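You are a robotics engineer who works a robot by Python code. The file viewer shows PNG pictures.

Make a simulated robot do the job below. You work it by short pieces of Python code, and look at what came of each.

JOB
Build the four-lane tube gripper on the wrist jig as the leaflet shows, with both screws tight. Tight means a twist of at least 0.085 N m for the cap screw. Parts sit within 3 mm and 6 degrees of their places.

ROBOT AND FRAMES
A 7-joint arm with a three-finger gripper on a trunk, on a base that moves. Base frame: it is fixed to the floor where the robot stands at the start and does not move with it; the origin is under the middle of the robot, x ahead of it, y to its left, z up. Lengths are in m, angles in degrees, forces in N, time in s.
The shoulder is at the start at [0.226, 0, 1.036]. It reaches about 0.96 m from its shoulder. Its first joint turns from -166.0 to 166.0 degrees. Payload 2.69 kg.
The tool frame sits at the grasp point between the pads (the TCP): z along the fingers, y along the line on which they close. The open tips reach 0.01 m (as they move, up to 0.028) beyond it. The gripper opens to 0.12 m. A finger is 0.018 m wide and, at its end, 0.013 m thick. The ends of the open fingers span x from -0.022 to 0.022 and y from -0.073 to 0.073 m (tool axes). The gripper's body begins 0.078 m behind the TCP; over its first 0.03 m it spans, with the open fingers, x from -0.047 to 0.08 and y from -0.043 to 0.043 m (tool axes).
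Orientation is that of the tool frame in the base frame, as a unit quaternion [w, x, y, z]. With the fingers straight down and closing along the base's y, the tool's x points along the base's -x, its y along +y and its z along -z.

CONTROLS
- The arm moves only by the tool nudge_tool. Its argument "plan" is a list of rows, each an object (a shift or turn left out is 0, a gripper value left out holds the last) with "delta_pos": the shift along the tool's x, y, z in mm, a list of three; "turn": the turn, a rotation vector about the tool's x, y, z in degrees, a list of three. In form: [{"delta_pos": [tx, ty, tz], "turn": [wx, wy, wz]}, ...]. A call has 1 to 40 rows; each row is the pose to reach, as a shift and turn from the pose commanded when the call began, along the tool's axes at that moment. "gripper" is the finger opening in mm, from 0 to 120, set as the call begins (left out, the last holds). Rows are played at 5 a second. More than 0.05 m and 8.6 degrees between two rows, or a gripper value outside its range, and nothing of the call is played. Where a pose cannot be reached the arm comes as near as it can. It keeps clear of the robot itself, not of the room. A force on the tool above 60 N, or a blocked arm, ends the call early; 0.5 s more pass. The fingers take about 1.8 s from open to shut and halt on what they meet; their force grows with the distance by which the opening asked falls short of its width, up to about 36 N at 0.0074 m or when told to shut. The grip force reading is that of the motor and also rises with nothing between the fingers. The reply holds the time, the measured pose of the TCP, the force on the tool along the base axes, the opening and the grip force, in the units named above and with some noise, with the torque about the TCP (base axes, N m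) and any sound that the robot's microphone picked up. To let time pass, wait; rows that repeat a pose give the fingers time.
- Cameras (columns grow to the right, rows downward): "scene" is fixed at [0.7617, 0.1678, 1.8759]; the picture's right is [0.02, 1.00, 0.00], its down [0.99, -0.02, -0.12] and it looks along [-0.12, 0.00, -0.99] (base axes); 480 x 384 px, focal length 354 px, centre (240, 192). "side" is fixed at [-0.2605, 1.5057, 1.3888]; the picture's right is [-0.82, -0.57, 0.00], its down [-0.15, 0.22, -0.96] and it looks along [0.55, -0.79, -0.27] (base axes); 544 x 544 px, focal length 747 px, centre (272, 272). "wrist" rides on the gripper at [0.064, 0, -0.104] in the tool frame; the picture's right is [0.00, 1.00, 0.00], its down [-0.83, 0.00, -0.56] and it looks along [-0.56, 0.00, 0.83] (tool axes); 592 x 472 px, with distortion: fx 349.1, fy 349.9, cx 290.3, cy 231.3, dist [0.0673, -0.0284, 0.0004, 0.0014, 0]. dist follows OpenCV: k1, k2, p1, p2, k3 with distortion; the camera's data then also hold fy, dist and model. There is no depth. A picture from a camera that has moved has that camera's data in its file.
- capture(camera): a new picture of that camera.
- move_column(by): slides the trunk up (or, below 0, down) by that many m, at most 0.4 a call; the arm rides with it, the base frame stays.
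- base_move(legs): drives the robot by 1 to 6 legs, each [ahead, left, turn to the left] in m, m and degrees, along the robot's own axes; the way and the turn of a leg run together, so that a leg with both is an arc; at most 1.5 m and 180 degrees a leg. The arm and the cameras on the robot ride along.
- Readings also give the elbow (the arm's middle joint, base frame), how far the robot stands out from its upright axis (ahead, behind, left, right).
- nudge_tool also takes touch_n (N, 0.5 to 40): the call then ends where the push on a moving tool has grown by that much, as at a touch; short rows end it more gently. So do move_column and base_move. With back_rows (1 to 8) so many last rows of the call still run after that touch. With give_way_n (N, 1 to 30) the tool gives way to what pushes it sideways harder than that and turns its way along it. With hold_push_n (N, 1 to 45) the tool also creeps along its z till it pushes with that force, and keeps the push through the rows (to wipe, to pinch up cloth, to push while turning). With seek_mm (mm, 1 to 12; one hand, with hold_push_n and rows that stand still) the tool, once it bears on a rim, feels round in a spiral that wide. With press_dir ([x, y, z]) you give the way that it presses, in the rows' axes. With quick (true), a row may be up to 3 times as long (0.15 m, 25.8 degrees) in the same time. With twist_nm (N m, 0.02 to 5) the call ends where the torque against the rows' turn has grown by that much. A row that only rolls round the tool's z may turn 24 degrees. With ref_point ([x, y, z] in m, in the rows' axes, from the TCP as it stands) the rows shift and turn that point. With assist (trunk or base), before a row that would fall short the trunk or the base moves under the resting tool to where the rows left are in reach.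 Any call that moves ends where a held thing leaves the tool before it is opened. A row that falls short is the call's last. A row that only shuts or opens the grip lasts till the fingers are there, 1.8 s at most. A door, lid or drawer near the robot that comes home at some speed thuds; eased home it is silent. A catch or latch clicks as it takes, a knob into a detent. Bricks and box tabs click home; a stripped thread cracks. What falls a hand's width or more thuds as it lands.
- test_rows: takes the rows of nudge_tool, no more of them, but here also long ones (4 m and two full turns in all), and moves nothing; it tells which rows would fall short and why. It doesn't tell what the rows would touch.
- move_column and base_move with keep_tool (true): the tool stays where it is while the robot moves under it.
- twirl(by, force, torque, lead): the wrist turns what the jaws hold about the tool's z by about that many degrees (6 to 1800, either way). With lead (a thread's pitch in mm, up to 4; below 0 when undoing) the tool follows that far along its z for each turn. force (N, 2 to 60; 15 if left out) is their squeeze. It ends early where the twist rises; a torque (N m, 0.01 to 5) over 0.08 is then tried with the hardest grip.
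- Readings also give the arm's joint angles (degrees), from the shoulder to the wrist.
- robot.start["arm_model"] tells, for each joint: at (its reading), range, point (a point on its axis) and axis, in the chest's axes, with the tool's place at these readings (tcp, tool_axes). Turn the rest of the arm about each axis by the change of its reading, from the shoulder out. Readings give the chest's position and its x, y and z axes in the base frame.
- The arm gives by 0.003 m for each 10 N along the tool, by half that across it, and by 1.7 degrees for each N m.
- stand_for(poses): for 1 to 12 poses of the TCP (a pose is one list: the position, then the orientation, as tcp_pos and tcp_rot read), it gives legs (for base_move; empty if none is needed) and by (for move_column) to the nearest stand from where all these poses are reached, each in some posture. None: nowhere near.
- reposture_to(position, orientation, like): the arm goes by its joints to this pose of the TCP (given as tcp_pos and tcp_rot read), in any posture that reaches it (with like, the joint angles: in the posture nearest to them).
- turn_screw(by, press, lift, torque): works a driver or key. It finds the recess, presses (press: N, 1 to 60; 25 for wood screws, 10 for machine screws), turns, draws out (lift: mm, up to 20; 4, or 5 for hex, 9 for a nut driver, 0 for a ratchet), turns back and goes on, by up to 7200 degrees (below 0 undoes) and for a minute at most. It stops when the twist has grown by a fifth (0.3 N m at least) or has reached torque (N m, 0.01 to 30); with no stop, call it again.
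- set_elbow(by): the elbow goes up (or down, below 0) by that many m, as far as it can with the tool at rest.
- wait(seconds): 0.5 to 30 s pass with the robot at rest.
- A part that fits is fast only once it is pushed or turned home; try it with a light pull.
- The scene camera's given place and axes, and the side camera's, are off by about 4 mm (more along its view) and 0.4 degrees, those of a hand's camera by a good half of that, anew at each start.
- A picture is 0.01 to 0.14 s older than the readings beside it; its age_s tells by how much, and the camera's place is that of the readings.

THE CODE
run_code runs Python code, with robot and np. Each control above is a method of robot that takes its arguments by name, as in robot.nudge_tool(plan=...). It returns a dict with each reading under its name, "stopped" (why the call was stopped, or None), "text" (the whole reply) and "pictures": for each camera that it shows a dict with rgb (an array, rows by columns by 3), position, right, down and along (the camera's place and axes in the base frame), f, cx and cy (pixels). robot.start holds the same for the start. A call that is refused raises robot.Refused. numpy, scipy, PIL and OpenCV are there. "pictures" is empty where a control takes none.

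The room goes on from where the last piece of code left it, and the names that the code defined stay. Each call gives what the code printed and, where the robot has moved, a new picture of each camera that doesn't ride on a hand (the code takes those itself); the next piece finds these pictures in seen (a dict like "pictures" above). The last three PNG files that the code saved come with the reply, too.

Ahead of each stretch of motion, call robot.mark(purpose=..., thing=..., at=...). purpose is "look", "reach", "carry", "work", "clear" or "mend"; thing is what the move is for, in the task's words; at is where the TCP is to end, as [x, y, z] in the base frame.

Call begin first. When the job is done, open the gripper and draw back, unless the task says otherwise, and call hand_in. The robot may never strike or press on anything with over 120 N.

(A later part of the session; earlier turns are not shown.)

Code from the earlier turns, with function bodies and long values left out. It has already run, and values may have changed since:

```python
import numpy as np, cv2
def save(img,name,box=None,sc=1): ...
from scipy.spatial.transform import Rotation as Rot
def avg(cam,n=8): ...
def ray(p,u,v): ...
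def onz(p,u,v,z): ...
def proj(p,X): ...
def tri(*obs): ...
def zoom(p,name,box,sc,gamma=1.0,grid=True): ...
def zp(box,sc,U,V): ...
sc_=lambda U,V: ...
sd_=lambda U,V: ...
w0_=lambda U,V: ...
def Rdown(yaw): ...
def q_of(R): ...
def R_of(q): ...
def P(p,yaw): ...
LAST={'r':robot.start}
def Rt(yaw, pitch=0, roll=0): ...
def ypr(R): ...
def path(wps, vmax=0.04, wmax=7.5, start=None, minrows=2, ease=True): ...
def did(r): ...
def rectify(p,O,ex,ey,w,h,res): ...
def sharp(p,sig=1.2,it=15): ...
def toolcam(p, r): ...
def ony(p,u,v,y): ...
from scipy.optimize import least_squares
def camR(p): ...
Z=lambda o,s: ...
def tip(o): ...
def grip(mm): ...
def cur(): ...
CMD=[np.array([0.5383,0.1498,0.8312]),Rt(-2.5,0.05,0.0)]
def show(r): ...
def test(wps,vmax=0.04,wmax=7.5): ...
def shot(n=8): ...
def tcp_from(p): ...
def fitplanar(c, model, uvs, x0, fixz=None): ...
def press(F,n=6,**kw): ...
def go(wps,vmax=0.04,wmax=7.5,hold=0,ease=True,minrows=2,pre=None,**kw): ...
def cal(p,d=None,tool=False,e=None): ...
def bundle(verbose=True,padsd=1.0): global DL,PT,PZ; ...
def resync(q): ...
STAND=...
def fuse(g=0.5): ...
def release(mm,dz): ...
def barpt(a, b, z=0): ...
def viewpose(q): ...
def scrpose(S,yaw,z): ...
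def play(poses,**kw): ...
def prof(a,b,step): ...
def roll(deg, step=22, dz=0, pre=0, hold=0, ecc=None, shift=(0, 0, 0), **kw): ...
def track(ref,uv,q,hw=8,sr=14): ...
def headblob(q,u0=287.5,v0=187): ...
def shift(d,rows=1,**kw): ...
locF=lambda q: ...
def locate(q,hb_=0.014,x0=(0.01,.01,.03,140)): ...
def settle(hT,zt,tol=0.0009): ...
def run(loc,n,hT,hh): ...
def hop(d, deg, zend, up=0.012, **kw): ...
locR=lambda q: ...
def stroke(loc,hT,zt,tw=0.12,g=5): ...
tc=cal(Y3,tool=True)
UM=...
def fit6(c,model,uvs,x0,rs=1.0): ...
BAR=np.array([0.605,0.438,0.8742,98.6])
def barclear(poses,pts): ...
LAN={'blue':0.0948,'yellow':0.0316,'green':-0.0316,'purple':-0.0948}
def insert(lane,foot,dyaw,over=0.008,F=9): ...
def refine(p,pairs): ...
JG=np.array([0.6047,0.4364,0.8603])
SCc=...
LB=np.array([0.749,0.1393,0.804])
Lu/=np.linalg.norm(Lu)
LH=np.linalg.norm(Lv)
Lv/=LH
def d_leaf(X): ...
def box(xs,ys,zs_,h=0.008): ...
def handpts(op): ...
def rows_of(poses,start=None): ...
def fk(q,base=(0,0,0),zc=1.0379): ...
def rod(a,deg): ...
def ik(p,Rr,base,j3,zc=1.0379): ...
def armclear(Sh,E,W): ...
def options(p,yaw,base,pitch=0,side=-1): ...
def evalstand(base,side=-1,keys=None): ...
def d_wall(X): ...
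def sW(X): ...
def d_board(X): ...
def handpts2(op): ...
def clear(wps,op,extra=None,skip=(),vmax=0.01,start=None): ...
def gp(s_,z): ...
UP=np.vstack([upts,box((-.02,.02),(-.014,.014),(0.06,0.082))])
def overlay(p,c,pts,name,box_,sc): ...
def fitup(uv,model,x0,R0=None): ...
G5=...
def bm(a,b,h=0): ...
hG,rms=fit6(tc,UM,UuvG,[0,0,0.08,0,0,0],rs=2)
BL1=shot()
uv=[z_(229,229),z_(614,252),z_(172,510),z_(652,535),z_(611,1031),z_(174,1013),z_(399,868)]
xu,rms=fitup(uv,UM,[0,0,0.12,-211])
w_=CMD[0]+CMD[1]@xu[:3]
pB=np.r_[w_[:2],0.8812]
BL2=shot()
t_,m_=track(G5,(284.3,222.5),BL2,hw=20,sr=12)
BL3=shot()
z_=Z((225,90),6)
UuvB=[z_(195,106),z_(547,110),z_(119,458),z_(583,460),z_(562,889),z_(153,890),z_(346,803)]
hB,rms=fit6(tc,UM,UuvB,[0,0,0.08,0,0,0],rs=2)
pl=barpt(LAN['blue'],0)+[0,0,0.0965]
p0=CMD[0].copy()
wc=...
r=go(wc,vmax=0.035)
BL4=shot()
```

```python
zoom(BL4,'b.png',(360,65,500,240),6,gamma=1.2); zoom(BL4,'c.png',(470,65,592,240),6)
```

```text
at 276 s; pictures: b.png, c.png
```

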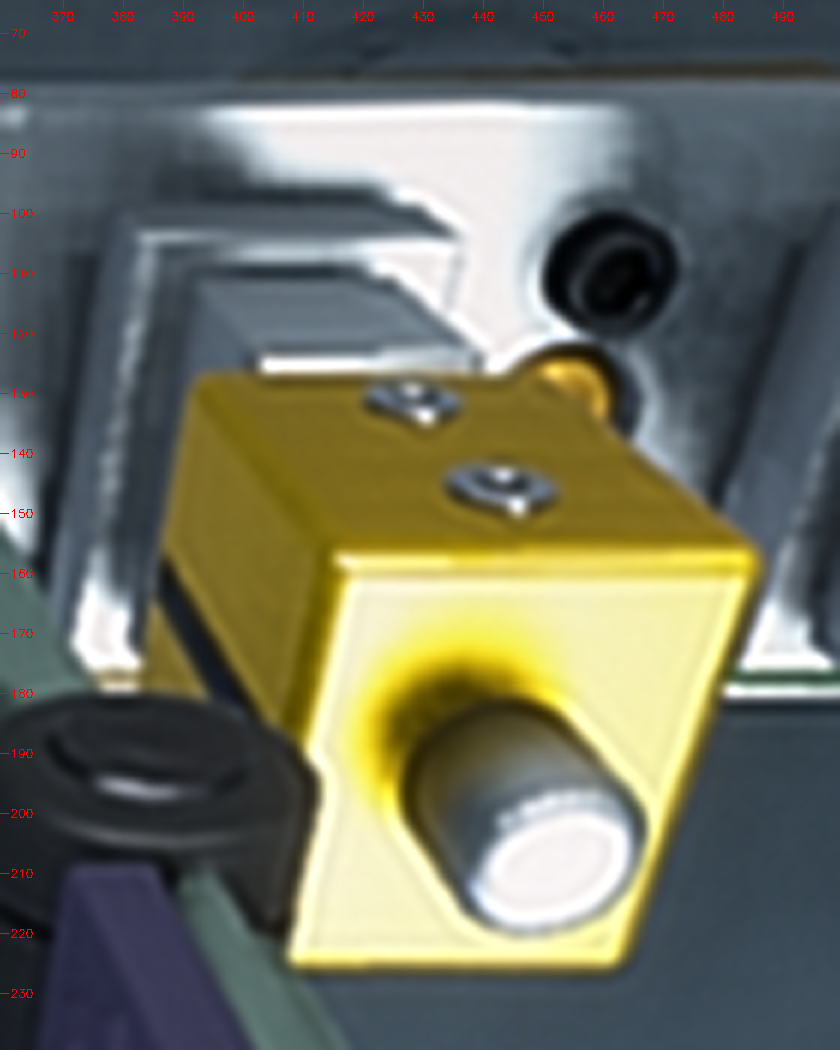

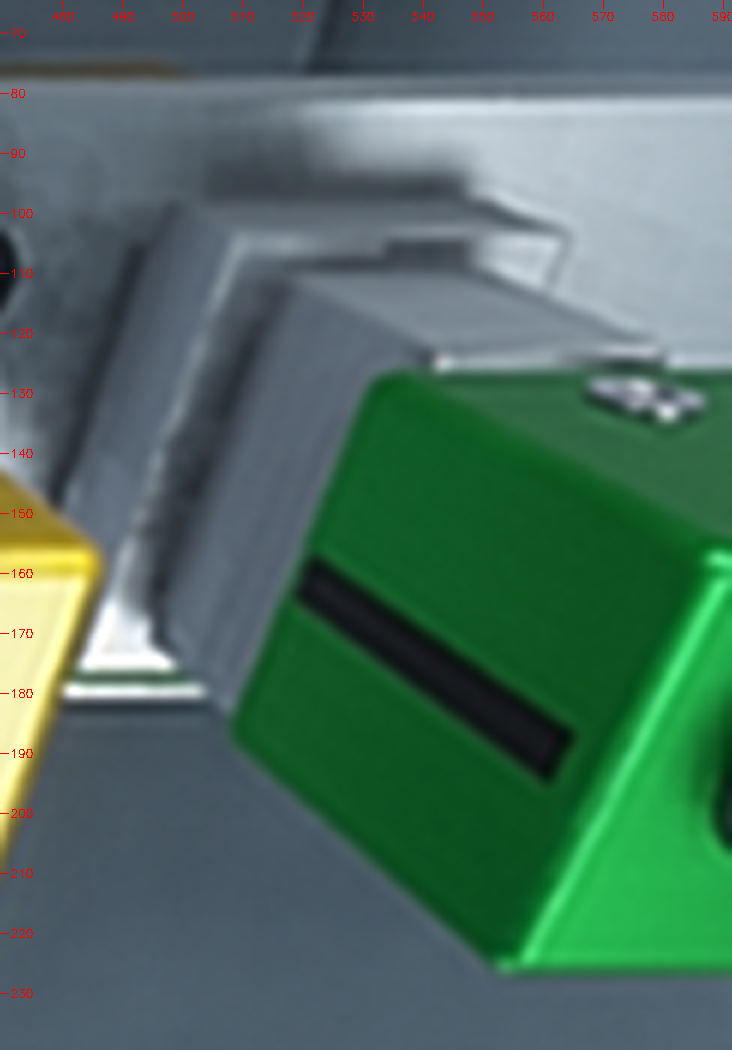

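```python
za_=Z((215,60),6);zb_=Z((360,65),6);zc_=Z((470,65),6)
Y_=np.array(bm(LAN['yellow'],0))+UM;G_=np.array(bm(LAN['green'],0))+UM
mod=[bm(.118,-.028),Y_[0],Y_[1],Y_[2],Y_[3],Y_[4],Y_[5],Y_[6],G_[0],G_[1],G_[2],G_[5]]
uv=[za_(168,133),zb_(138,236),zb_(464,239),zb_(330,557),zb_(763,556),zb_(622,969),zb_(286,967),zb_(556,864),zc_(236,236),zc_(574,231),zc_(704,556),zc_(519,970)]
xb,rms=fit6(tc,mod,uv,[0,0.095,0.096,0,0,0],rs=0.4);print(xb[:3]*1000,xb[3:],rms)
Rx=Rot.from_rotvec(xb[3:],degrees=True)
print((proj(tc,xb[:3]+Rx.apply(mod))-np.array(uv)).round(1).tolist())
lane=xb[:3]+Rx.apply(bm(LAN['blue'],0));print('lane',lane*1000)
print('edge',proj(tc,xb[:3]+Rx.apply([bm(a,-.028) for a in (.118,.07,.02,-.02,-.05)])).round(1).tolist(),'seen',za_(168,133),za_(600,133),zb_(400,104),zc_(600,99))
UuvB=[za_(258,287),za_(603,289),za_(181,643),za_(639,643),za_(621,1073),za_(213,1074),za_(406,982)]
hB,rms=fit6(tc,UM,UuvB,[0,0,0.08,0,0,0],rs=2);print(hB[:3]*1000,hB[3:],rms)
print('green was',hG[:3]*1000,hG[3:])
print('world bar',CMD[0]+CMD[1]@xb[:3],ypr(CMD[1]@Rx.as_matrix()))
```

```text
[-1.8506 95.2263 95.2039] [ 0.2718  0.2261 -0.2701] 1.680715973450726
[[0.7, 1.5], [0.1, 1.1], [1.0, 0.0], [1.9, -0.0], [1.7, -0.5], [1.3, 0.3], [-5.9, 0.6], [0.8, -0.1], [-0.3, -0.5], [0.4, -0.5], [1.5, -1.4], [-3.7, 0.1]]
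lane [-2.2984  0.4285 94.7551]
edge [[243.2, 83.2], [333.7, 83.3], [428.9, 82.4], [506.7, 81.2], [565.9, 80.3]] seen [242.5     81.6667] [314.5     81.6667] [426.1667  81.8333] [569.5  81. ]
[ 0.0269  0.5206 82.3889] [-0.6075  0.7264 -0.6168] 0.5314521282578947
green was [-0.4159  0.2044 83.1087] [-0.2336  0.6616 -0.5286]
world bar [0.6035 0.4369 0.8746] [-171.0421   -0.2067   -0.2617]
at 276 s; pictures: none, as the robot has not moved
```

```python
def fitbar(mod,uv,edges,x0,rs=0.4):
    # edges: list of (b, pixel) points lying on the bar's long top edge at across = b
    mod=np.array(mod,float);uv=np.array(uv,float);aa=np.linspace(-.118,.118,120)
    def res(x):
        Rx=Rot.from_rotvec(x[3:],degrees=True);o=list(((proj(tc,x[:3]+Rx.apply(mod))-uv)/0.5).ravel())
        for b,q in edges:
            L=proj(tc,x[:3]+Rx.apply([bm(a,b) for a in aa[::-1]]));o.append((np.interp(q[0],L[:,0],L[:,1])-q[1])/0.4)
        return np.r_[o,x[3:5]/rs]
    s=least_squares(res,x0,x_scale=[.001]*3+[1]*3);print((s.fun[:-2]*0.5).round(1).tolist());return s.x,float(np.sqrt(np.mean(s.fun[:-2]**2)))*0.5
mod=[bm(.118,-.028),Y_[0],Y_[1],Y_[2],Y_[3],Y_[4],Y_[6],G_[0],G_[1],G_[2],G_[5]]
uv=[za_(168,133),zb_(136,238),zb_(464,239),zb_(328,557),zb_(765,556),zb_(624,969),zb_(556,864),zc_(234,236),zc_(574,231),zc_(704,554),zc_(497,970)]
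ed=[(-.028,za_(600,133)),(-.028,zb_(400,104)),(-.028,zc_(600,99)),(.028,zb_(790,699))]
xb,rms=fitbar(mod,uv,ed,[0,0.095,0.096,0,0,0]);print(xb[:3]*1000,xb[3:],rms)
Rx=Rot.from_rotvec(xb[3:],degrees=True);lane=xb[:3]+Rx.apply(bm(LAN['blue'],0));print('lane',lane*1000)
print('world bar',CMD[0]+CMD[1]@xb[:3],ypr(CMD[1]@Rx.as_matrix()))
# straight comparison at the bar's own level: corner and rear edge against the foot's lower rear edge
for z in (0.0945,0.0955,0.0965):
    print(z,'corner',(onz(tc,*za_(168,133),z)*1000).round(1),'edge',(onz(tc,*za_(600,133),z)*1000).round(1))
print('foot top corners',(onz(tc,*za_(258,287),0.0697)*1000).round(1),(onz(tc,*za_(603,289),0.0697)*1000).round(1))
print('foot bottom corners',(onz(tc,*za_(268,252),0.082)*1000).round(1),(onz(tc,*za_(598,254),0.082)*1000).round(1))
```

```text
[-0.2, -0.0, -0.2, 0.3, 0.5, -0.1, 0.9, -0.6, 0.3, -0.5, -0.5, 0.5, -0.7, -0.2, -0.3, -0.2, 0.3, 0.3, 0.9, -0.4, -1.1, 0.9, 0.9, 0.4, 0.0, -1.1]
[-1.7432 94.6607 94.5503] [0.0662 0.195  0.0667] 0.5738542555046404
lane [-1.633  -0.1392 94.4406]
world bar [0.6035 0.4375 0.8753] [-171.3785   -0.1749   -0.0566]
0.0945 corner [ 26.3 -23.2  94.5] edge [26.7 14.9 94.5]
0.0955 corner [ 26.2 -23.4  95.5] edge [26.5 14.9 95.5]
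0.0965 corner [ 26.  -23.5  96.5] edge [26.3 15.  96.5]
foot top corners [ 19.8 -13.7  69.7] [19.8 14.1 69.7]
foot bottom corners [ 19.5 -13.8  82. ] [19.5 14.4 82. ]
at 276 s; pictures: none, as the robot has not moved
```

```python
robot.mark(purpose='work',thing='blue unit',at=[0.5897,0.5312,0.956])
r=insert(np.array([-0.0016,-0.0001,0.0952]),np.array([-0.0002,0.0003,0.082]),0.3,over=0.006)
BL5=shot(); zoom(BL5,'bl5.png',(100,0,592,300),2.6)
d=avg('side',8); zoom(d,'sd.png',(165,280,275,390),9)
```

```text
went down 15.6 of 13.2
t 278.3 p [0.5898 0.5322 0.9542] ypr [-171.85    0.02    0.34] | p-cmd [0.2 0.7 3.6] [-0.24  0.    0.33] F [0.1, 1.8, 7.6] T [-0.35, -0.01, 0.09] open 0.0279 gf 36.0 
   J [-19.1, 108.4, -83.7, 97.8, -70.8, 93.8, 110.1] elb [0.7309, 0.2004, 1.1547] stopped: None
    ["joints allow a turn about the tool's z of: [60.0, -280.0]", 'heard: snap']
cam-derived minus reading [-1.7  0.3 -0. ] [ 0.37 -0.15 -0.09]
at 278 s; pictures: scene, side, bl5.png, sd.png
```

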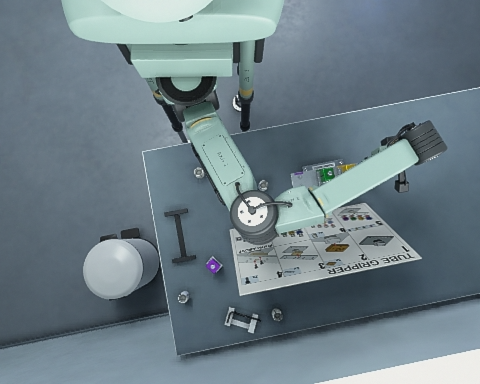

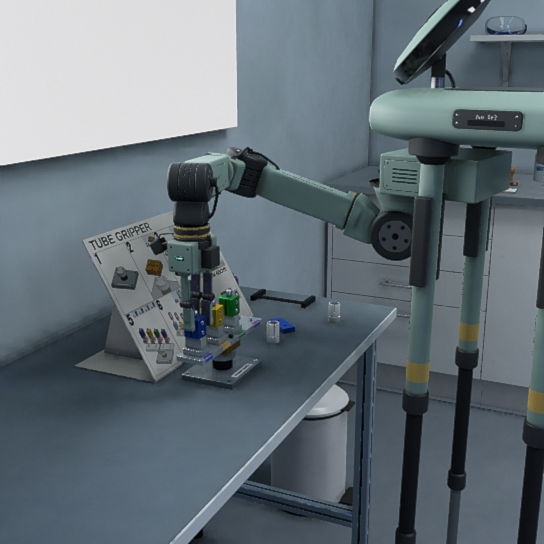

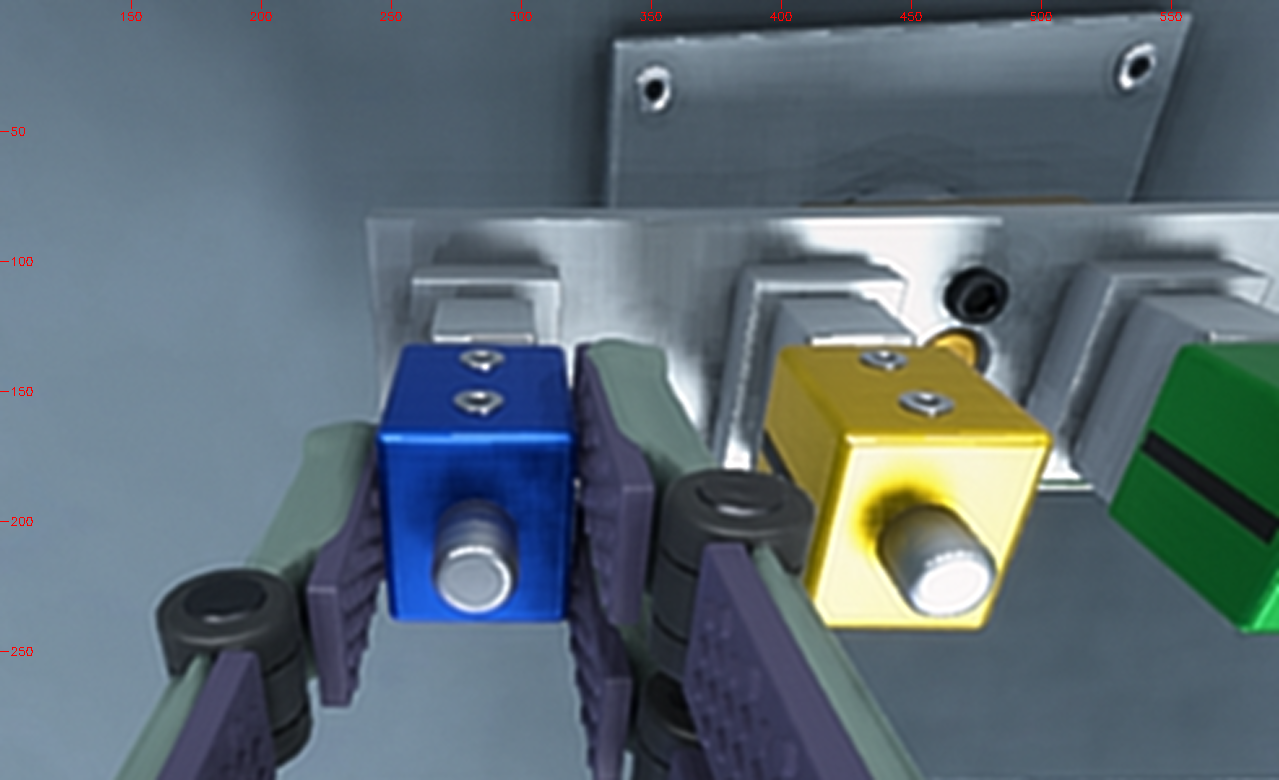

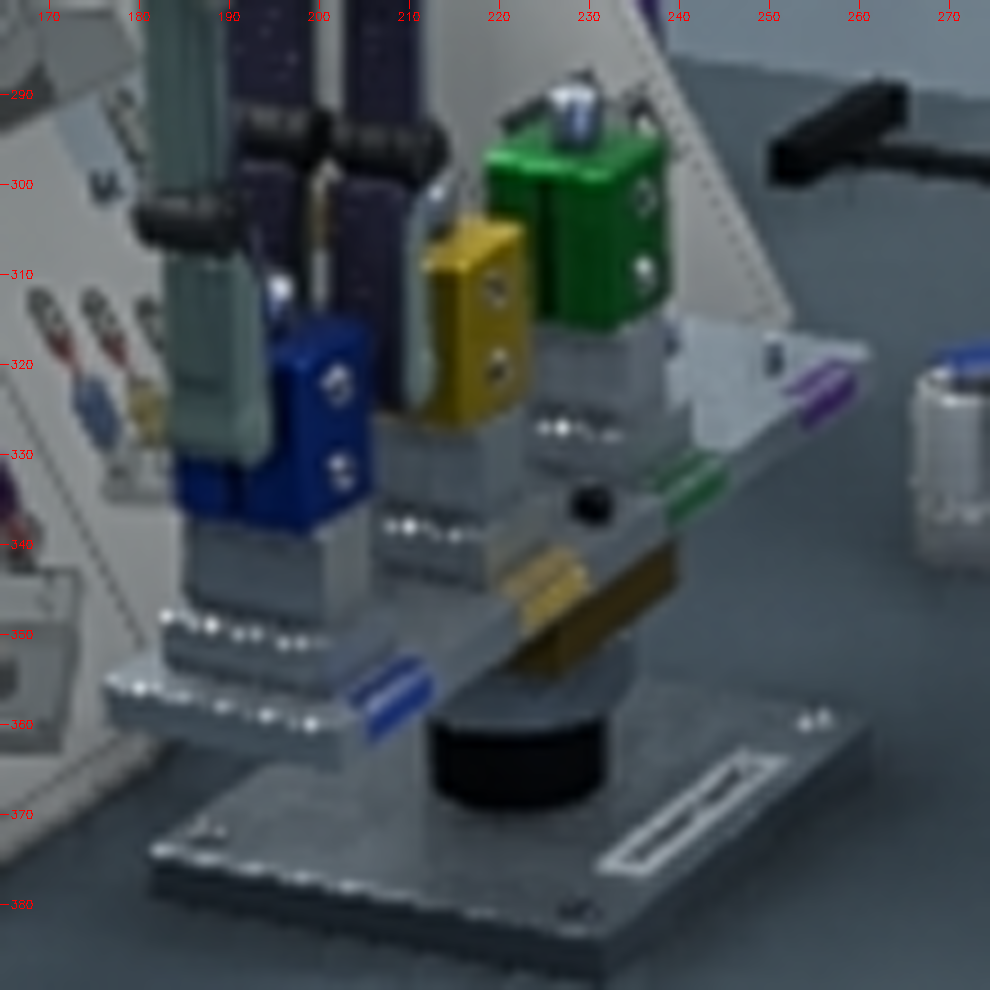

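```python
zoom(BL5,'a.png',(325,5,385,55),14); zoom(BL5,'b.png',(505,0,570,50),14)
print(JG if 'JG' in globals() else None)
zf=Z((100,0),2.6)
for nm,pp,sc1,sc2,co1,co2,zt in [('BL4',BL4,zf(642,92),zf(1098,76),zf(607,45),zf(1148,28),0.9698),('BL5',BL5,zf(654,89),zf(1138,66),zf(615,41),zf(1190,14),0.9542)]:
    for h in (0.811,0.814):
        A_=onz(tc,*sc1,zt-h);B_=onz(tc,*sc2,zt-h);e_=B_-A_;C_=onz(tc,*co1,zt-h);D_=onz(tc,*co2,zt-h);f_=D_-C_
        print(nm,h,'screws',(A_*1000).round(1),(B_*1000).round(1),'angle about tool z',np.degrees(np.arctan2(-e_[0],e_[1])).round(2),np.degrees(np.arctan2(-f_[0],f_[1])).round(2),np.linalg.norm(e_).round(4))
```

```text
[0.6047 0.4364 0.8603]
BL4 0.811 screws [ 42.4  38.3 158.8] [ 45.  149.3 158.8] angle about tool z -1.33 -1.15 0.111
BL4 0.814 screws [ 42.7  37.9 155.8] [ 45.2 147.7 155.8] angle about tool z -1.33 -1.15 0.1098
BL5 0.811 screws [ 44.3  38.9 143.2] [ 48.  148.9 143.2] angle about tool z -1.94 -1.91 0.11
BL5 0.814 screws [ 44.6  38.5 140.2] [ 48.2 147.1 140.2] angle about tool z -1.94 -1.91 0.1087
at 278 s; pictures: a.png, b.png
```

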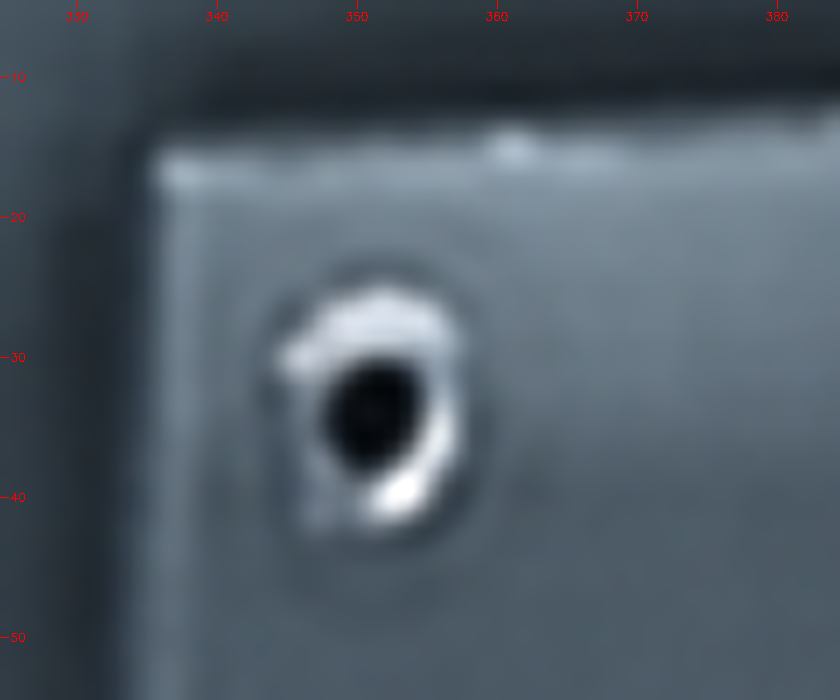

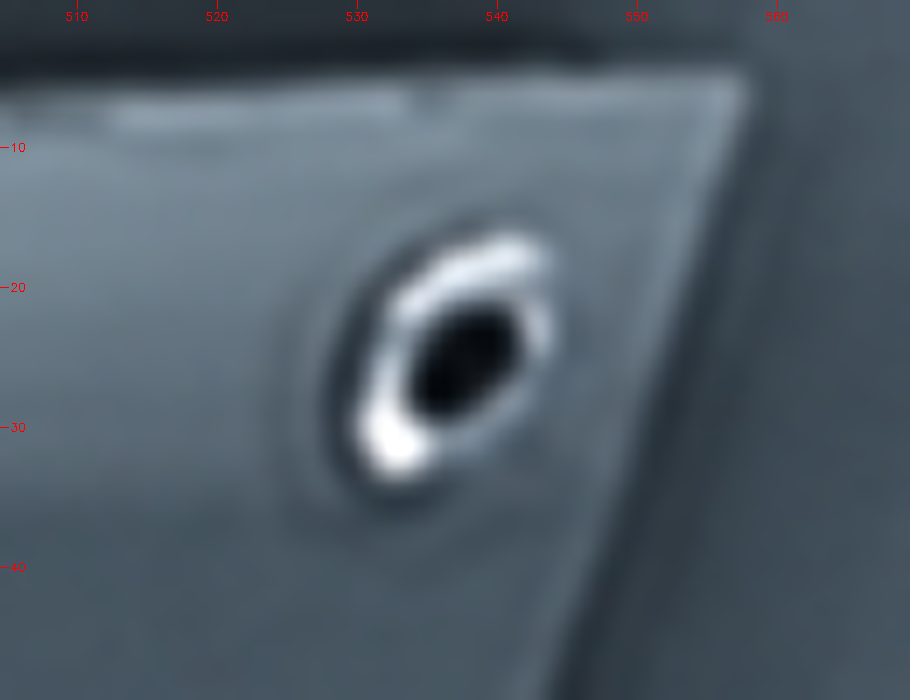

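```python
p0,R0=CMD;Cj=np.array([0.6035,0.4375,0])
def about(a,dz):
    Rz=rod(np.array([0,0,1.]),a);return (Cj+Rz@(p0-Cj)+[0,0,dz],Rz@R0)
poses=[about(0,0.003),about(0.4,0.0052),about(0.9,0.0054),about(1.25,0.0054),about(1.25,0.0054),about(1.25,0.0054)]
r=robot.nudge_tool(plan=rows_of(poses,(p0,R0)));CMD[:]=poses[-1];LAST['yaw']+=1.25;did(r)
BL6=shot(); zoom(BL6,'bl6.png',(100,0,592,300),2.6)
d=avg('side',8); zoom(d,'sd.png',(165,280,275,390),9)
```

```text
t 279.8 p [0.5888 0.5304 0.9562] ypr [-170.24   -0.02   -0.23] | p-cmd [ 1.3 -0.8  0.2] [ 0.12 -0.04 -0.24] F [1.0, -0.5, -1.1] T [-0.03, -0.02, -0.02] open 0.0279 gf 35.9 
   J [-18.7, 108.4, -83.2, 98.6, -70.8, 93.5, 109.2] elb [0.7338, 0.2005, 1.156] stopped: None
    ['mean force: [1.66, -0.54, -0.17]', "joints allow a turn about the tool's z of: [70.0, -280.0]"]
cam-derived minus reading [-2.4  0.5 -0.9] [ 0.13 -0.04 -0.05]
at 280 s; pictures: scene, side, bl6.png, sd.png
```

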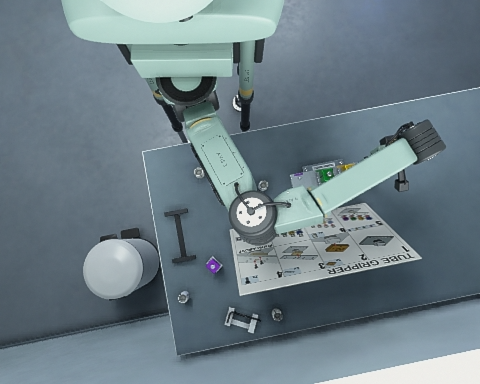

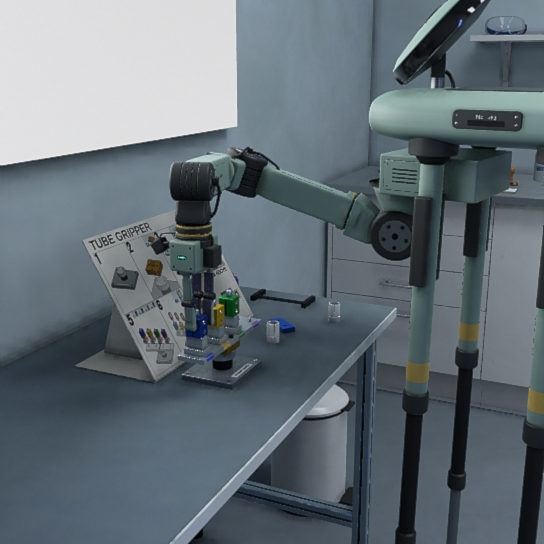

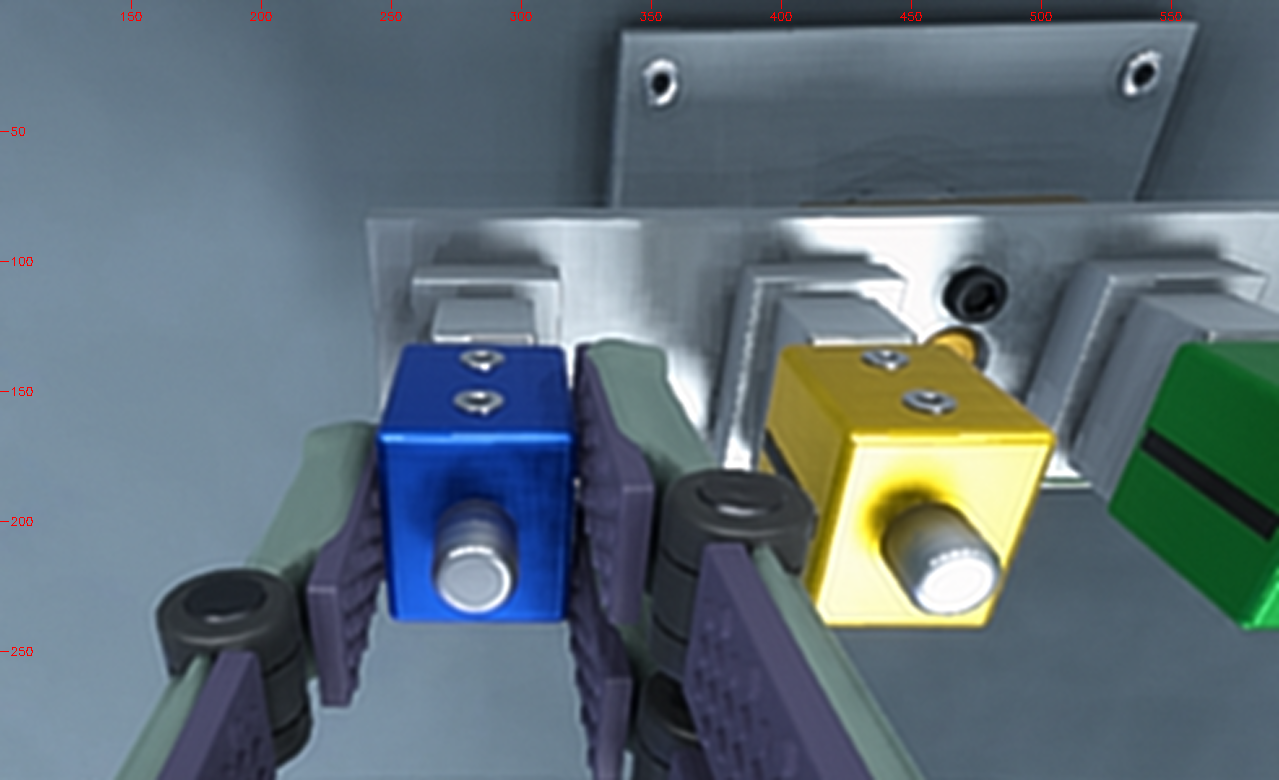

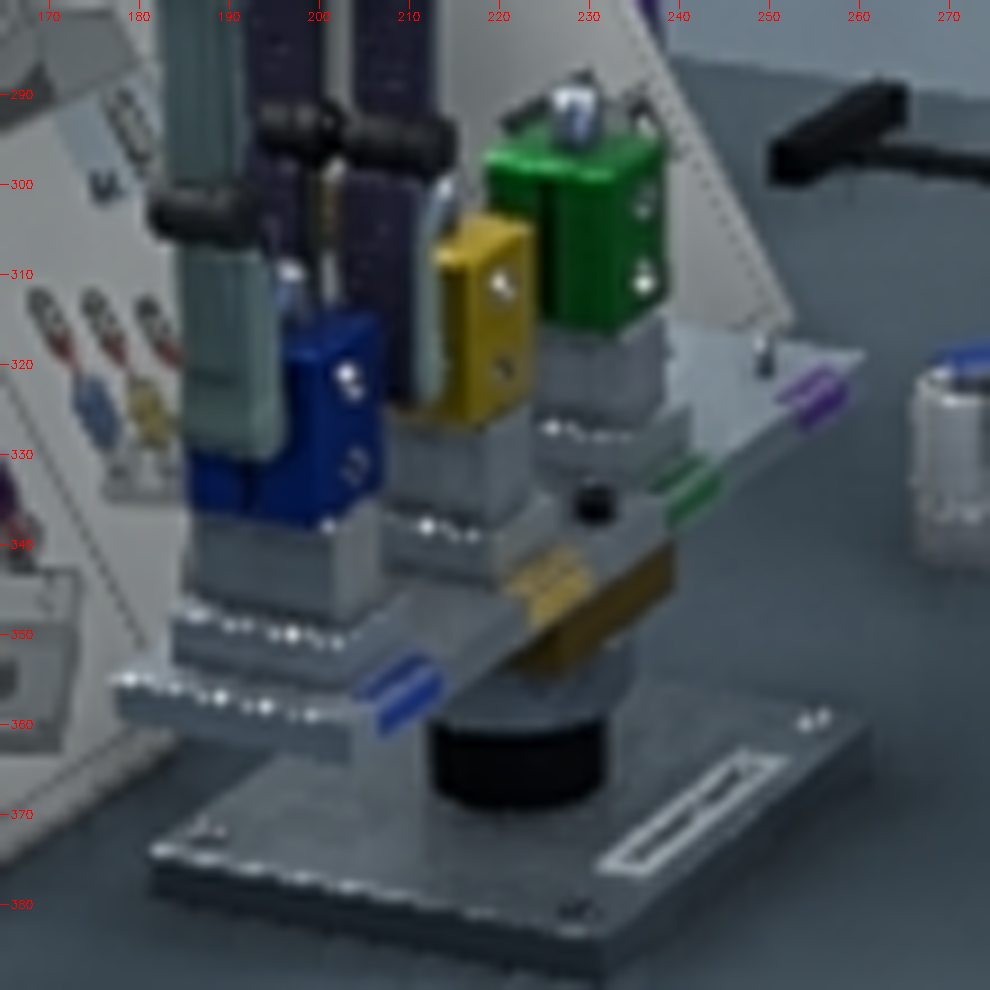

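```python
robot.mark(purpose='clear',thing='blue unit',at=[0.588,0.531,1.0])
r=grip(44); fuse(0.5)
STAND['blue']=(0.588,0.531,0.958);BAR[:]=[0.604,0.4375,0.8742,99.9]
zoom(BL1,'a.png',(280,285,365,405),9,gamma=0.8)
s=avg('scene',12); zoom(s,'b.png',(195,248,235,285),22)
```

```text
t 280.6 p [0.5886 0.5305 0.9562] ypr [-170.24   -0.02   -0.23] | p-cmd [ 1.1 -0.7  0.2] [ 0.12 -0.04 -0.24] F [-0.4, -1.0, 0.1] T [0.02, 0.03, -0.02] open 0.0444 gf 0.0 
   J [-18.7, 108.4, -83.2, 98.6, -70.8, 93.5, 109.2] elb [0.7338, 0.2005, 1.156] stopped: None
    ['mean force: [0.5, -0.5, -0.36]', "joints allow a turn about the tool's z of: [70.0, -280.0]"]
fused by [-0.  -0.2 -0.1] -> [0.5875 0.531  0.9559] [-170.31    0.01   -0.06]
at 281 s; pictures: scene, side, a.png, b.png
```

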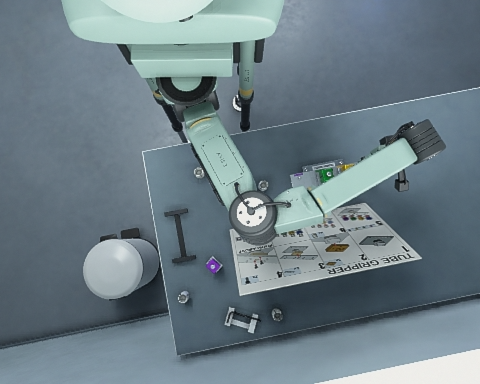

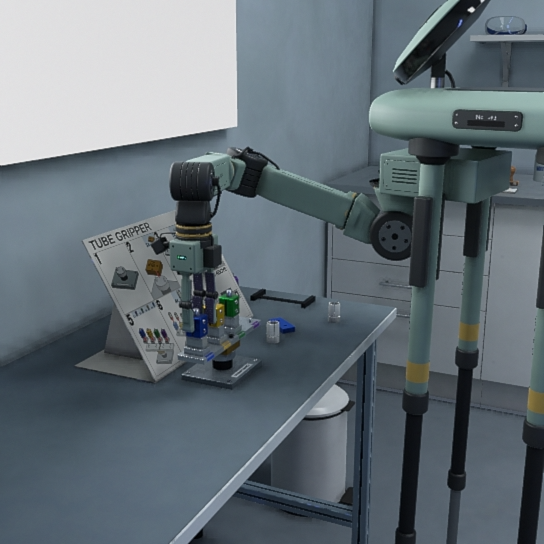

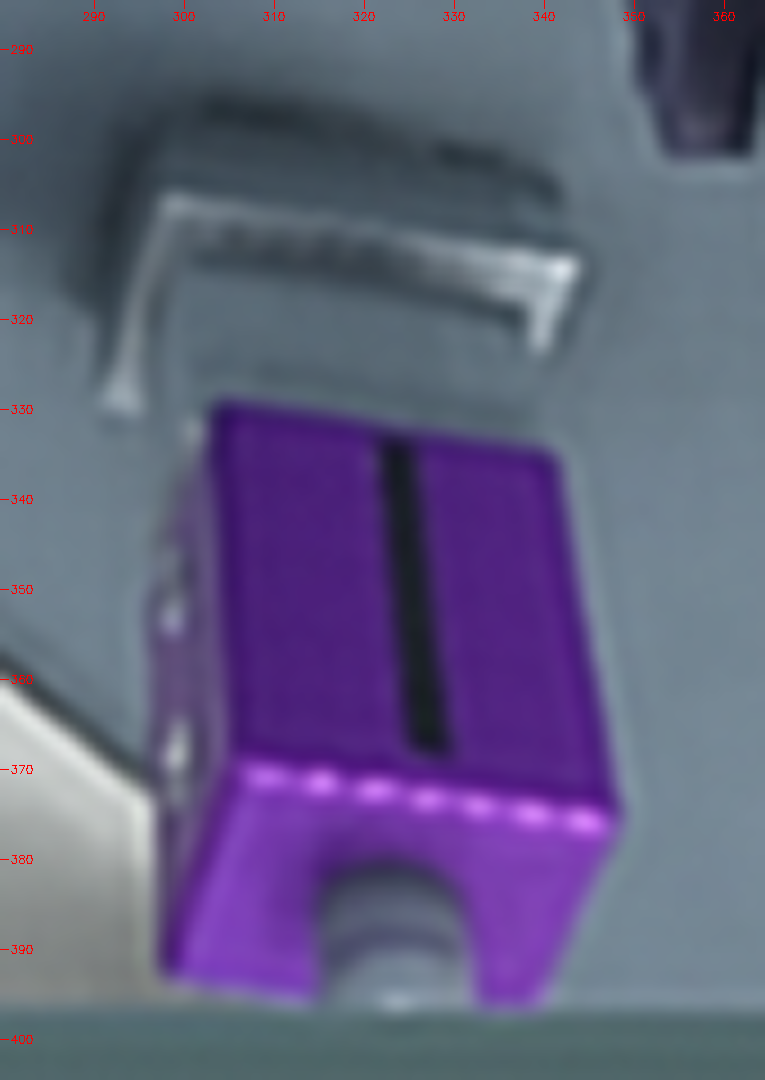

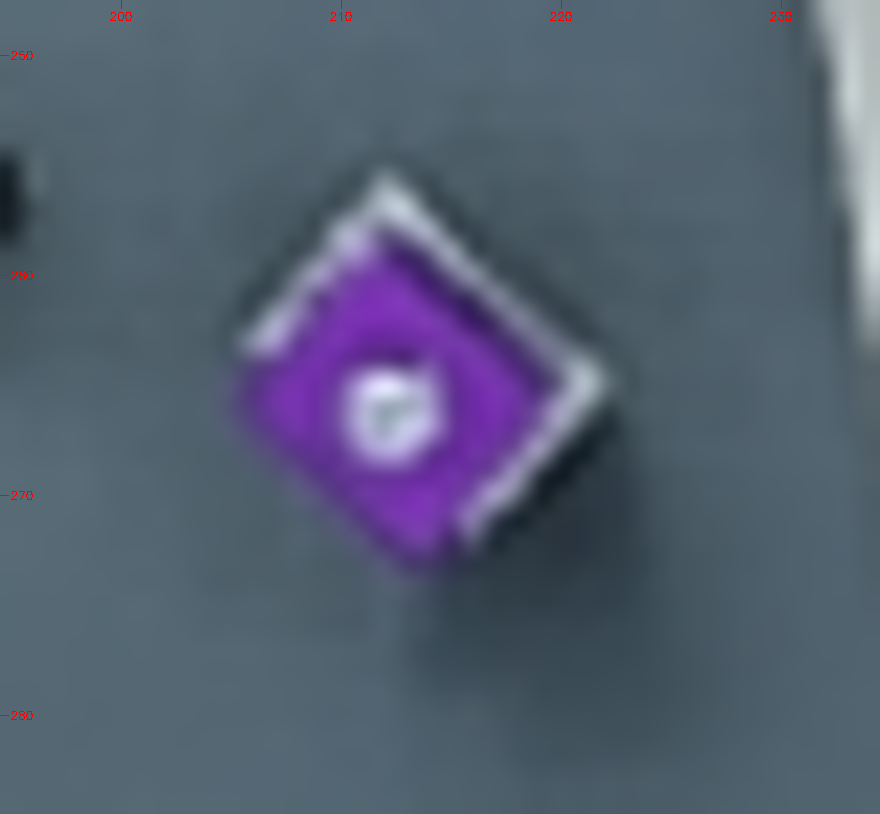

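```python
z_=Z((280,285),9);c=cal(BL1)
mod=[(0.02,-0.014,0.0123),(-0.02,-0.014,0.0123),(0.02,0.014,0.0123),(0.0157,-0.0134,0.0715),(-0.0157,-0.0134,0.0715),(0.0157,0.0134,0.0715)]
uv=[z_(166,197),z_(582,260),z_(103,412),z_(235,768),z_(624,820),z_(160,978)]
x,rms=fitplanar(c,mod,uv,[0.852,0.094,0.8005,46],fixz=0.8005);print(x,rms)
print('scene',onz(SCc,*Z((195,248),22)(391,416),0.8837))
PUc=np.array([0.852,0.0945,0.8812])
def handpts2(op):
    o=op/2;t_=tip(op)
    return np.vstack([box((-.022,.022),(o,o+.014),(-.02,t_)),box((-.009,.009),(-o-.014,-o),(-.02,t_)),box((-.025,.025),(min(o,.01),max(o+.022,.035)),(-.08,-.015)),box((-.012,.012),(-max(o+.022,.035),-min(o,.01)),(-.08,-.015)),
      box((-.024,.024),(-.044,.044),(-.14,-.078)),box((-.048,-.024),(-.02,.02),(-.125,-.085)),box((.024,.086),(-.013,.013),(-.13,-.096)),
      np.array([(r_*np.cos(a),r_*np.sin(a),z) for a in np.arange(0,6.28,.26) for r_,z in((.034,-.15),(.04,-.165),(.04,-.18),(.052,-.2),(.052,-.22),(.052,-.24),(.052,-.26),(.045,-.275))])])
for yw in (-134,46):
    for dz,back,side in [(0,0,0),(0.02,0,0),(0.04,0,0),(0.02,0.02,0),(0.035,0.02,0),(0.04,0.03,0.005),(0.06,0.05,0.02)]:
        u_=np.array([np.cos(np.radians(46)),np.sin(np.radians(46)),0]);v_=np.array([u_[1],-u_[0],0])
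        X=PUc-back*u_+side*v_+[0,0,dz]+handpts2(0.044)@Rt(yw).T;dl=d_leaf(X);print(yw,dz,back,side,dl.min().round(3),handpts2(0.044)[dl.argmin()].round(3))
```

```text
[ 0.8518  0.0932  0.8005 48.9181] 0.4784674081387936
scene [0.8523 0.0943 0.8837]
-134 0 0 0 0.013 [ 0.024 -0.044 -0.078]
-134 0.02 0 0 0.015 [ 0.07  -0.013 -0.13 ]
-134 0.04 0 0 0.008 [ 0.078 -0.013 -0.13 ]
-134 0.02 0.02 0 0.015 [ 0.086 -0.013 -0.13 ]
-134 0.035 0.02 0 0.014 [ 0.086 -0.013 -0.13 ]
-134 0.04 0.03 0.005 0.024 [ 0.086 -0.013 -0.116]
-134 0.06 0.05 0.02 0.048 [ 0.086 -0.013 -0.096]
46 0 0 0 0.012 [-0.025  0.044 -0.073]
46 0.02 0 0 0.012 [-0.025  0.044 -0.051]
46 0.04 0 0 0.012 [-0.025  0.044 -0.037]
46 0.02 0.02 0 0.024 [-0.025  0.044 -0.029]
46 0.035 0.02 0 0.024 [-0.025  0.044 -0.015]
46 0.04 0.03 0.005 0.035 [-0.025  0.044 -0.015]
46 0.06 0.05 0.02 0.063 [-0.025  0.044 -0.015]
at 281 s; pictures: none, as the robot has not moved
```

```python
PUc=np.array([0.852,0.0938,0.8812]);hd_=48.2
u_=np.array([np.cos(np.radians(hd_)),np.sin(np.radians(hd_)),0]);v_=np.array([u_[1],-u_[0],0])
p0=CMD[0].copy()
wp_=[(p0+[0,0,0.045],-170.3),((0.615,0.45,1.02),-166),((0.70,0.23,1.005),-152),(PUc-0.085*u_+0.012*v_+[0,0,0.07],-137),(PUc-0.032*u_+0.002*v_+[0,0,0.026],hd_-180)]
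ok=test(wp_,vmax=0.035);clear(wp_,0.044,skip=('blue',))
```

```text
22 rows: every row is in reach
{'leaf': 0.022, 'board': 0.192, 'zmin': 0.88, 'yellow': 0.007, 'purple': 0.006, 'green': 0.031} leaf at [0.832 0.069 0.907] [ 0.086 -0.013 -0.116] board at [0.832 0.069 0.907] [ 0.037  0.037 -0.26 ]
at 281 s; pictures: scene, side
```

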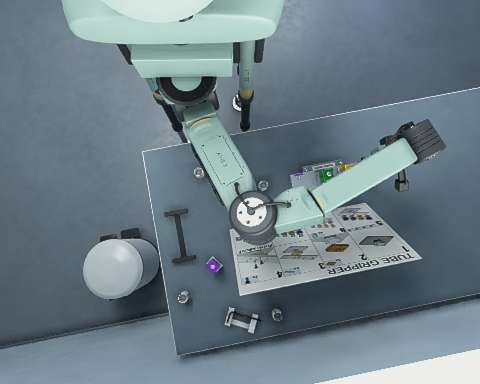

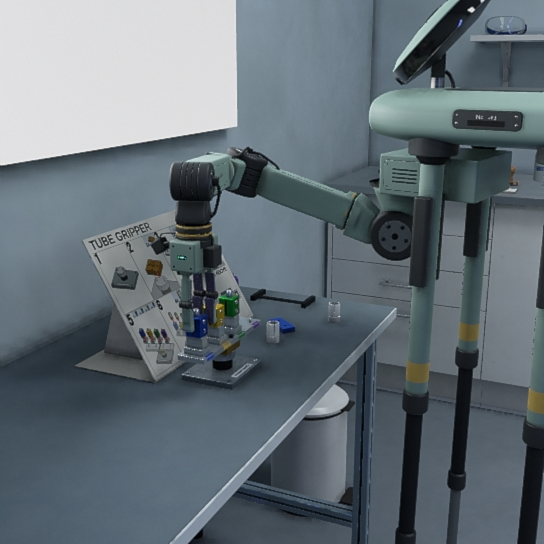

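```python
robot.mark(purpose='reach',thing='purple unit',at=[0.852,0.094,0.881])
r=go(wp_,vmax=0.035); fuse(0.5)
PU1=shot(); zoom(PU1,'pu1.png',(0,0,592,472),2); zoom(PU1,'a.png',(230,0,350,150),8,gamma=0.8)
```

```text
t 285.4 p [0.833  0.067  0.9062] ypr [-131.84    0.21   -0.09] | p-cmd [ 0.8 -1.6 -1. ] [-0.04  0.21 -0.09] F [0.2, 0.0, 0.0] T [0.0, -0.03, -0.02] open 0.0444 gf 0.0 
   J [60.0, 101.8, -80.0, 119.2, -74.7, 92.9, 12.6] elb [0.6294, -0.2275, 1.1134] stopped: None
    ["joints allow a turn about the tool's z of: [160.0, -180.0]"]
fused by [-0.4 -1.9 -0.5] -> [0.8317 0.0667 0.9067] [-131.81    0.04   -0.02]
cam-derived minus reading [-3.4 -1.  -0. ] [ 0.04 -0.07  0.01]
at 285 s; pictures: scene, side, pu1.png, a.png
```

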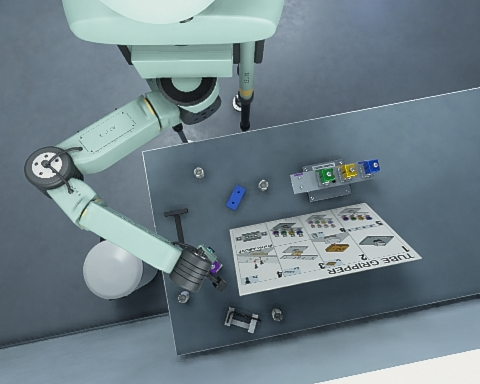

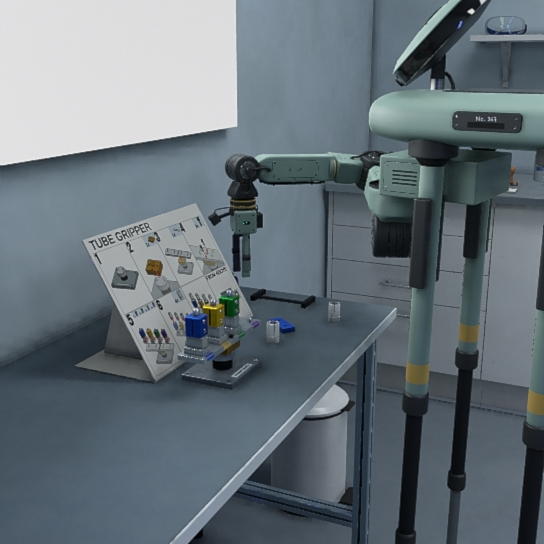

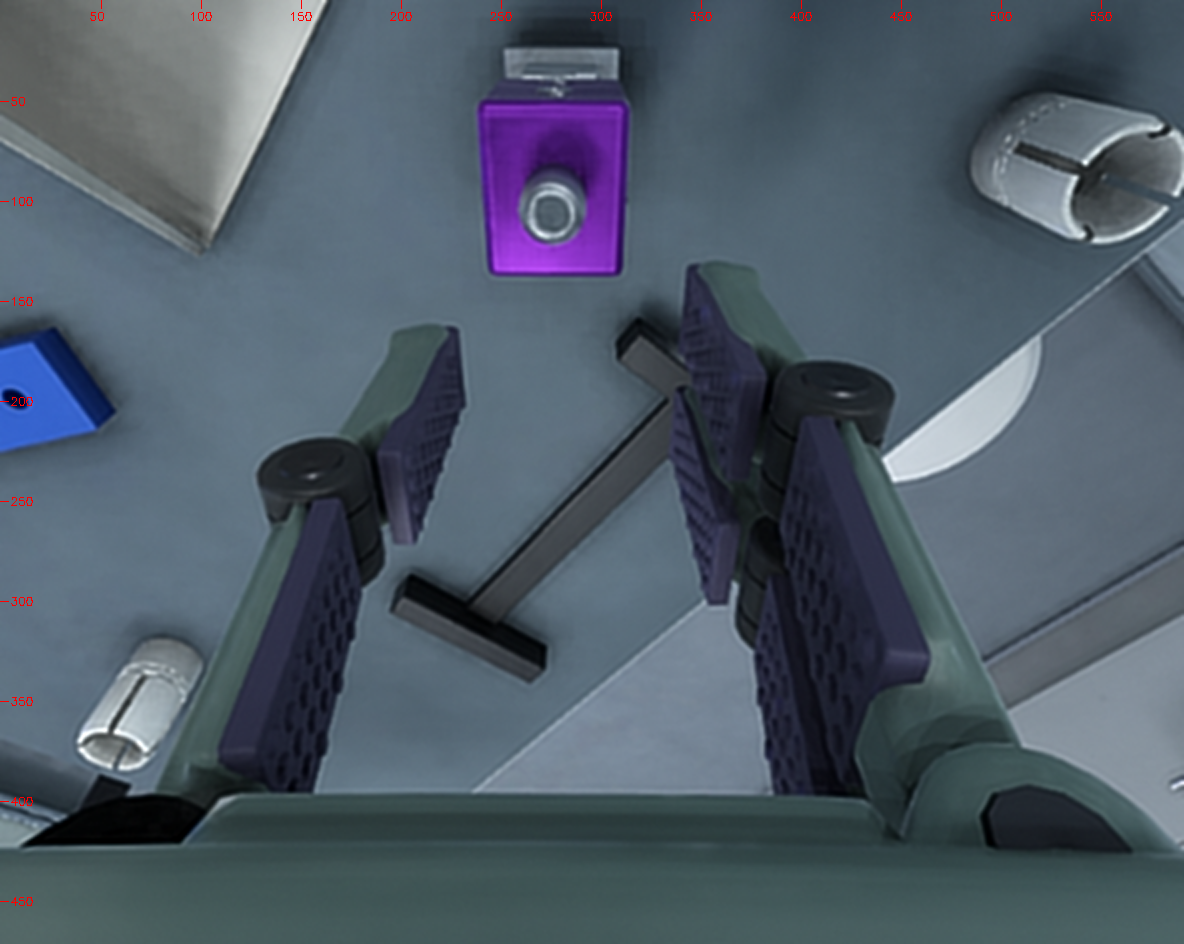

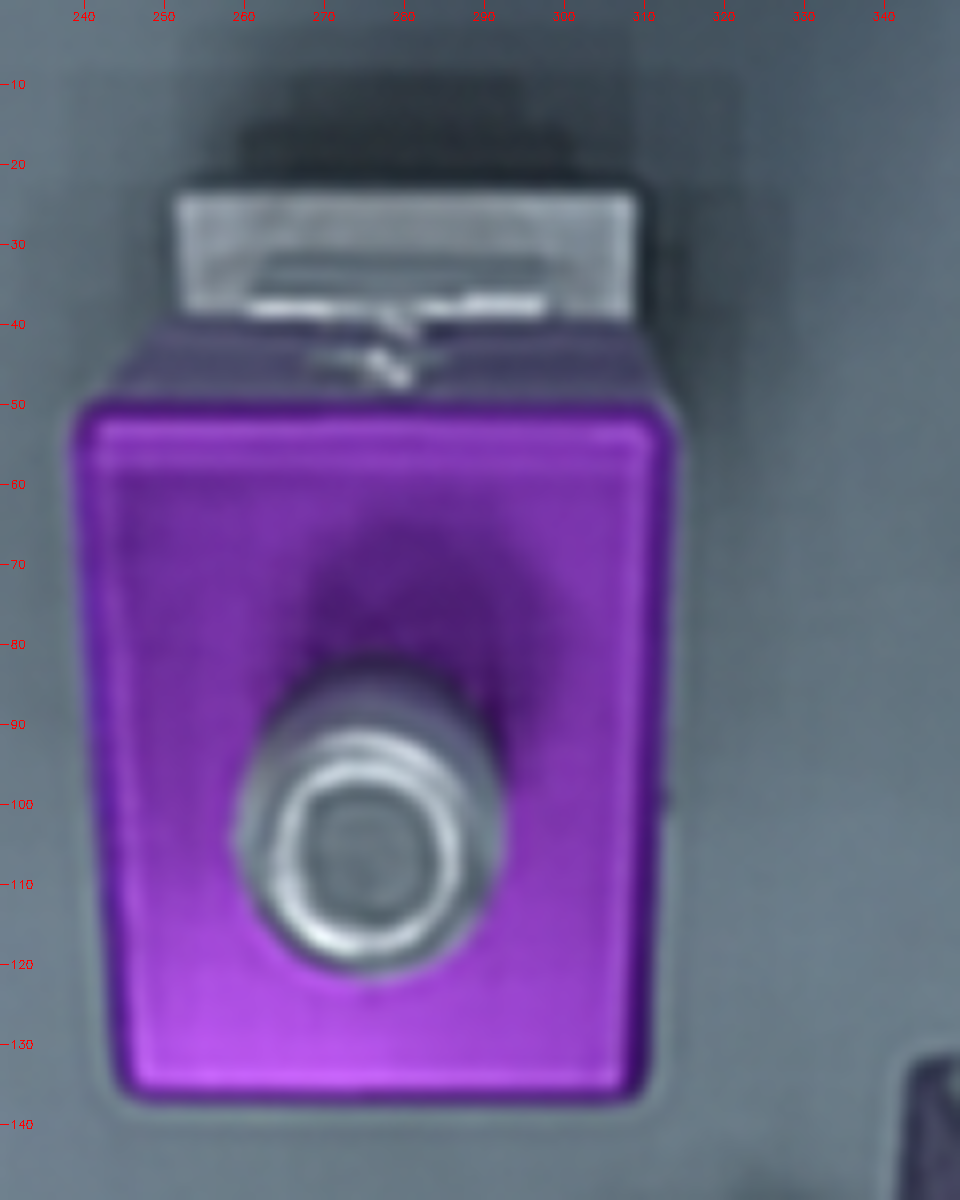

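```python
z_=Z((230,0),8)
uv=[z_(174,191),z_(640,192),z_(74,410),z_(678,412),z_(647,1103),z_(120,1102),z_(366,860)]
xu,rms=fitup(uv,UM,[0.032,0,0.106,-131.8]);w_=CMD[0]+CMD[1]@xu[:3];print(xu,rms,'world',w_)
c=cal(PU1)
E_=LB+np.outer(np.linspace(0,LH,8),Lv);print(LB,Lu,Lv);print(E_.round(3).tolist(),proj(c,E_).round(0).tolist())
E2=LB+0.4215*Lu+np.outer(np.linspace(0,LH,8),Lv);print(E2.round(3).tolist(),proj(c,E2).round(0).tolist())
print('bottom corner',onz(c,101,125.5,0.802))
s=avg('scene',8);overlay(s,SCc,CMD[0]+handpts2(0.044)@CMD[1].T,'o1.png',(165,230,255,310),11)
pP=np.r_[w_[:2],0.8812]
wi=[(pP-0.016*u_+[0,0,0.007],xu[3]),(pP,xu[3])]
clear(wi,0.044)
```

```text
[   0.0322   -0.003     0.1073 -131.7301] 0.5934401538923106 world [0.8509 0.0926 0.7993]
[0.749  0.1393 0.804 ] [-0.1785  0.9839  0.    ] [0.494  0.0904 0.8648]
[[0.749, 0.139, 0.804], [0.77, 0.143, 0.841], [0.792, 0.147, 0.879], [0.813, 0.151, 0.916], [0.835, 0.155, 0.954], [0.856, 0.159, 0.991], [0.877, 0.163, 1.029], [0.899, 0.167, 1.066]] [[99.0, 126.0], [80.0, 114.0], [49.0, 94.0], [-11.0, 56.0], [-159.0, -38.0], [1207445.0, 757914.0], [616.0, 453.0], [376.0, 301.0]]
[[0.674, 0.554, 0.804], [0.695, 0.558, 0.841], [0.717, 0.562, 0.879], [0.738, 0.566, 0.916], [0.759, 0.57, 0.954], [0.781, 0.574, 0.991], [0.802, 0.578, 1.029], [0.823, 0.581, 1.066]] [[310644.0, 196372.0], [47254348.0, 30063560.0], [-130836364.0, -83821261.0], [-290426.0, -187409.0], [-14896.0, -9651.0], [-942.0, -579.0], [604.0, 438.0], [777.0, 556.0]]
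bottom corner [0.749  0.1388 0.802 ]
{'leaf': 0.016, 'board': 0.176, 'zmin': 0.854, 'purple': 0.002} leaf at [0.851 0.093 0.881] [ 0.024 -0.044 -0.078] board at [0.851 0.093 0.881] [ 0.037  0.037 -0.26 ]
at 285 s; pictures: o1.png
```

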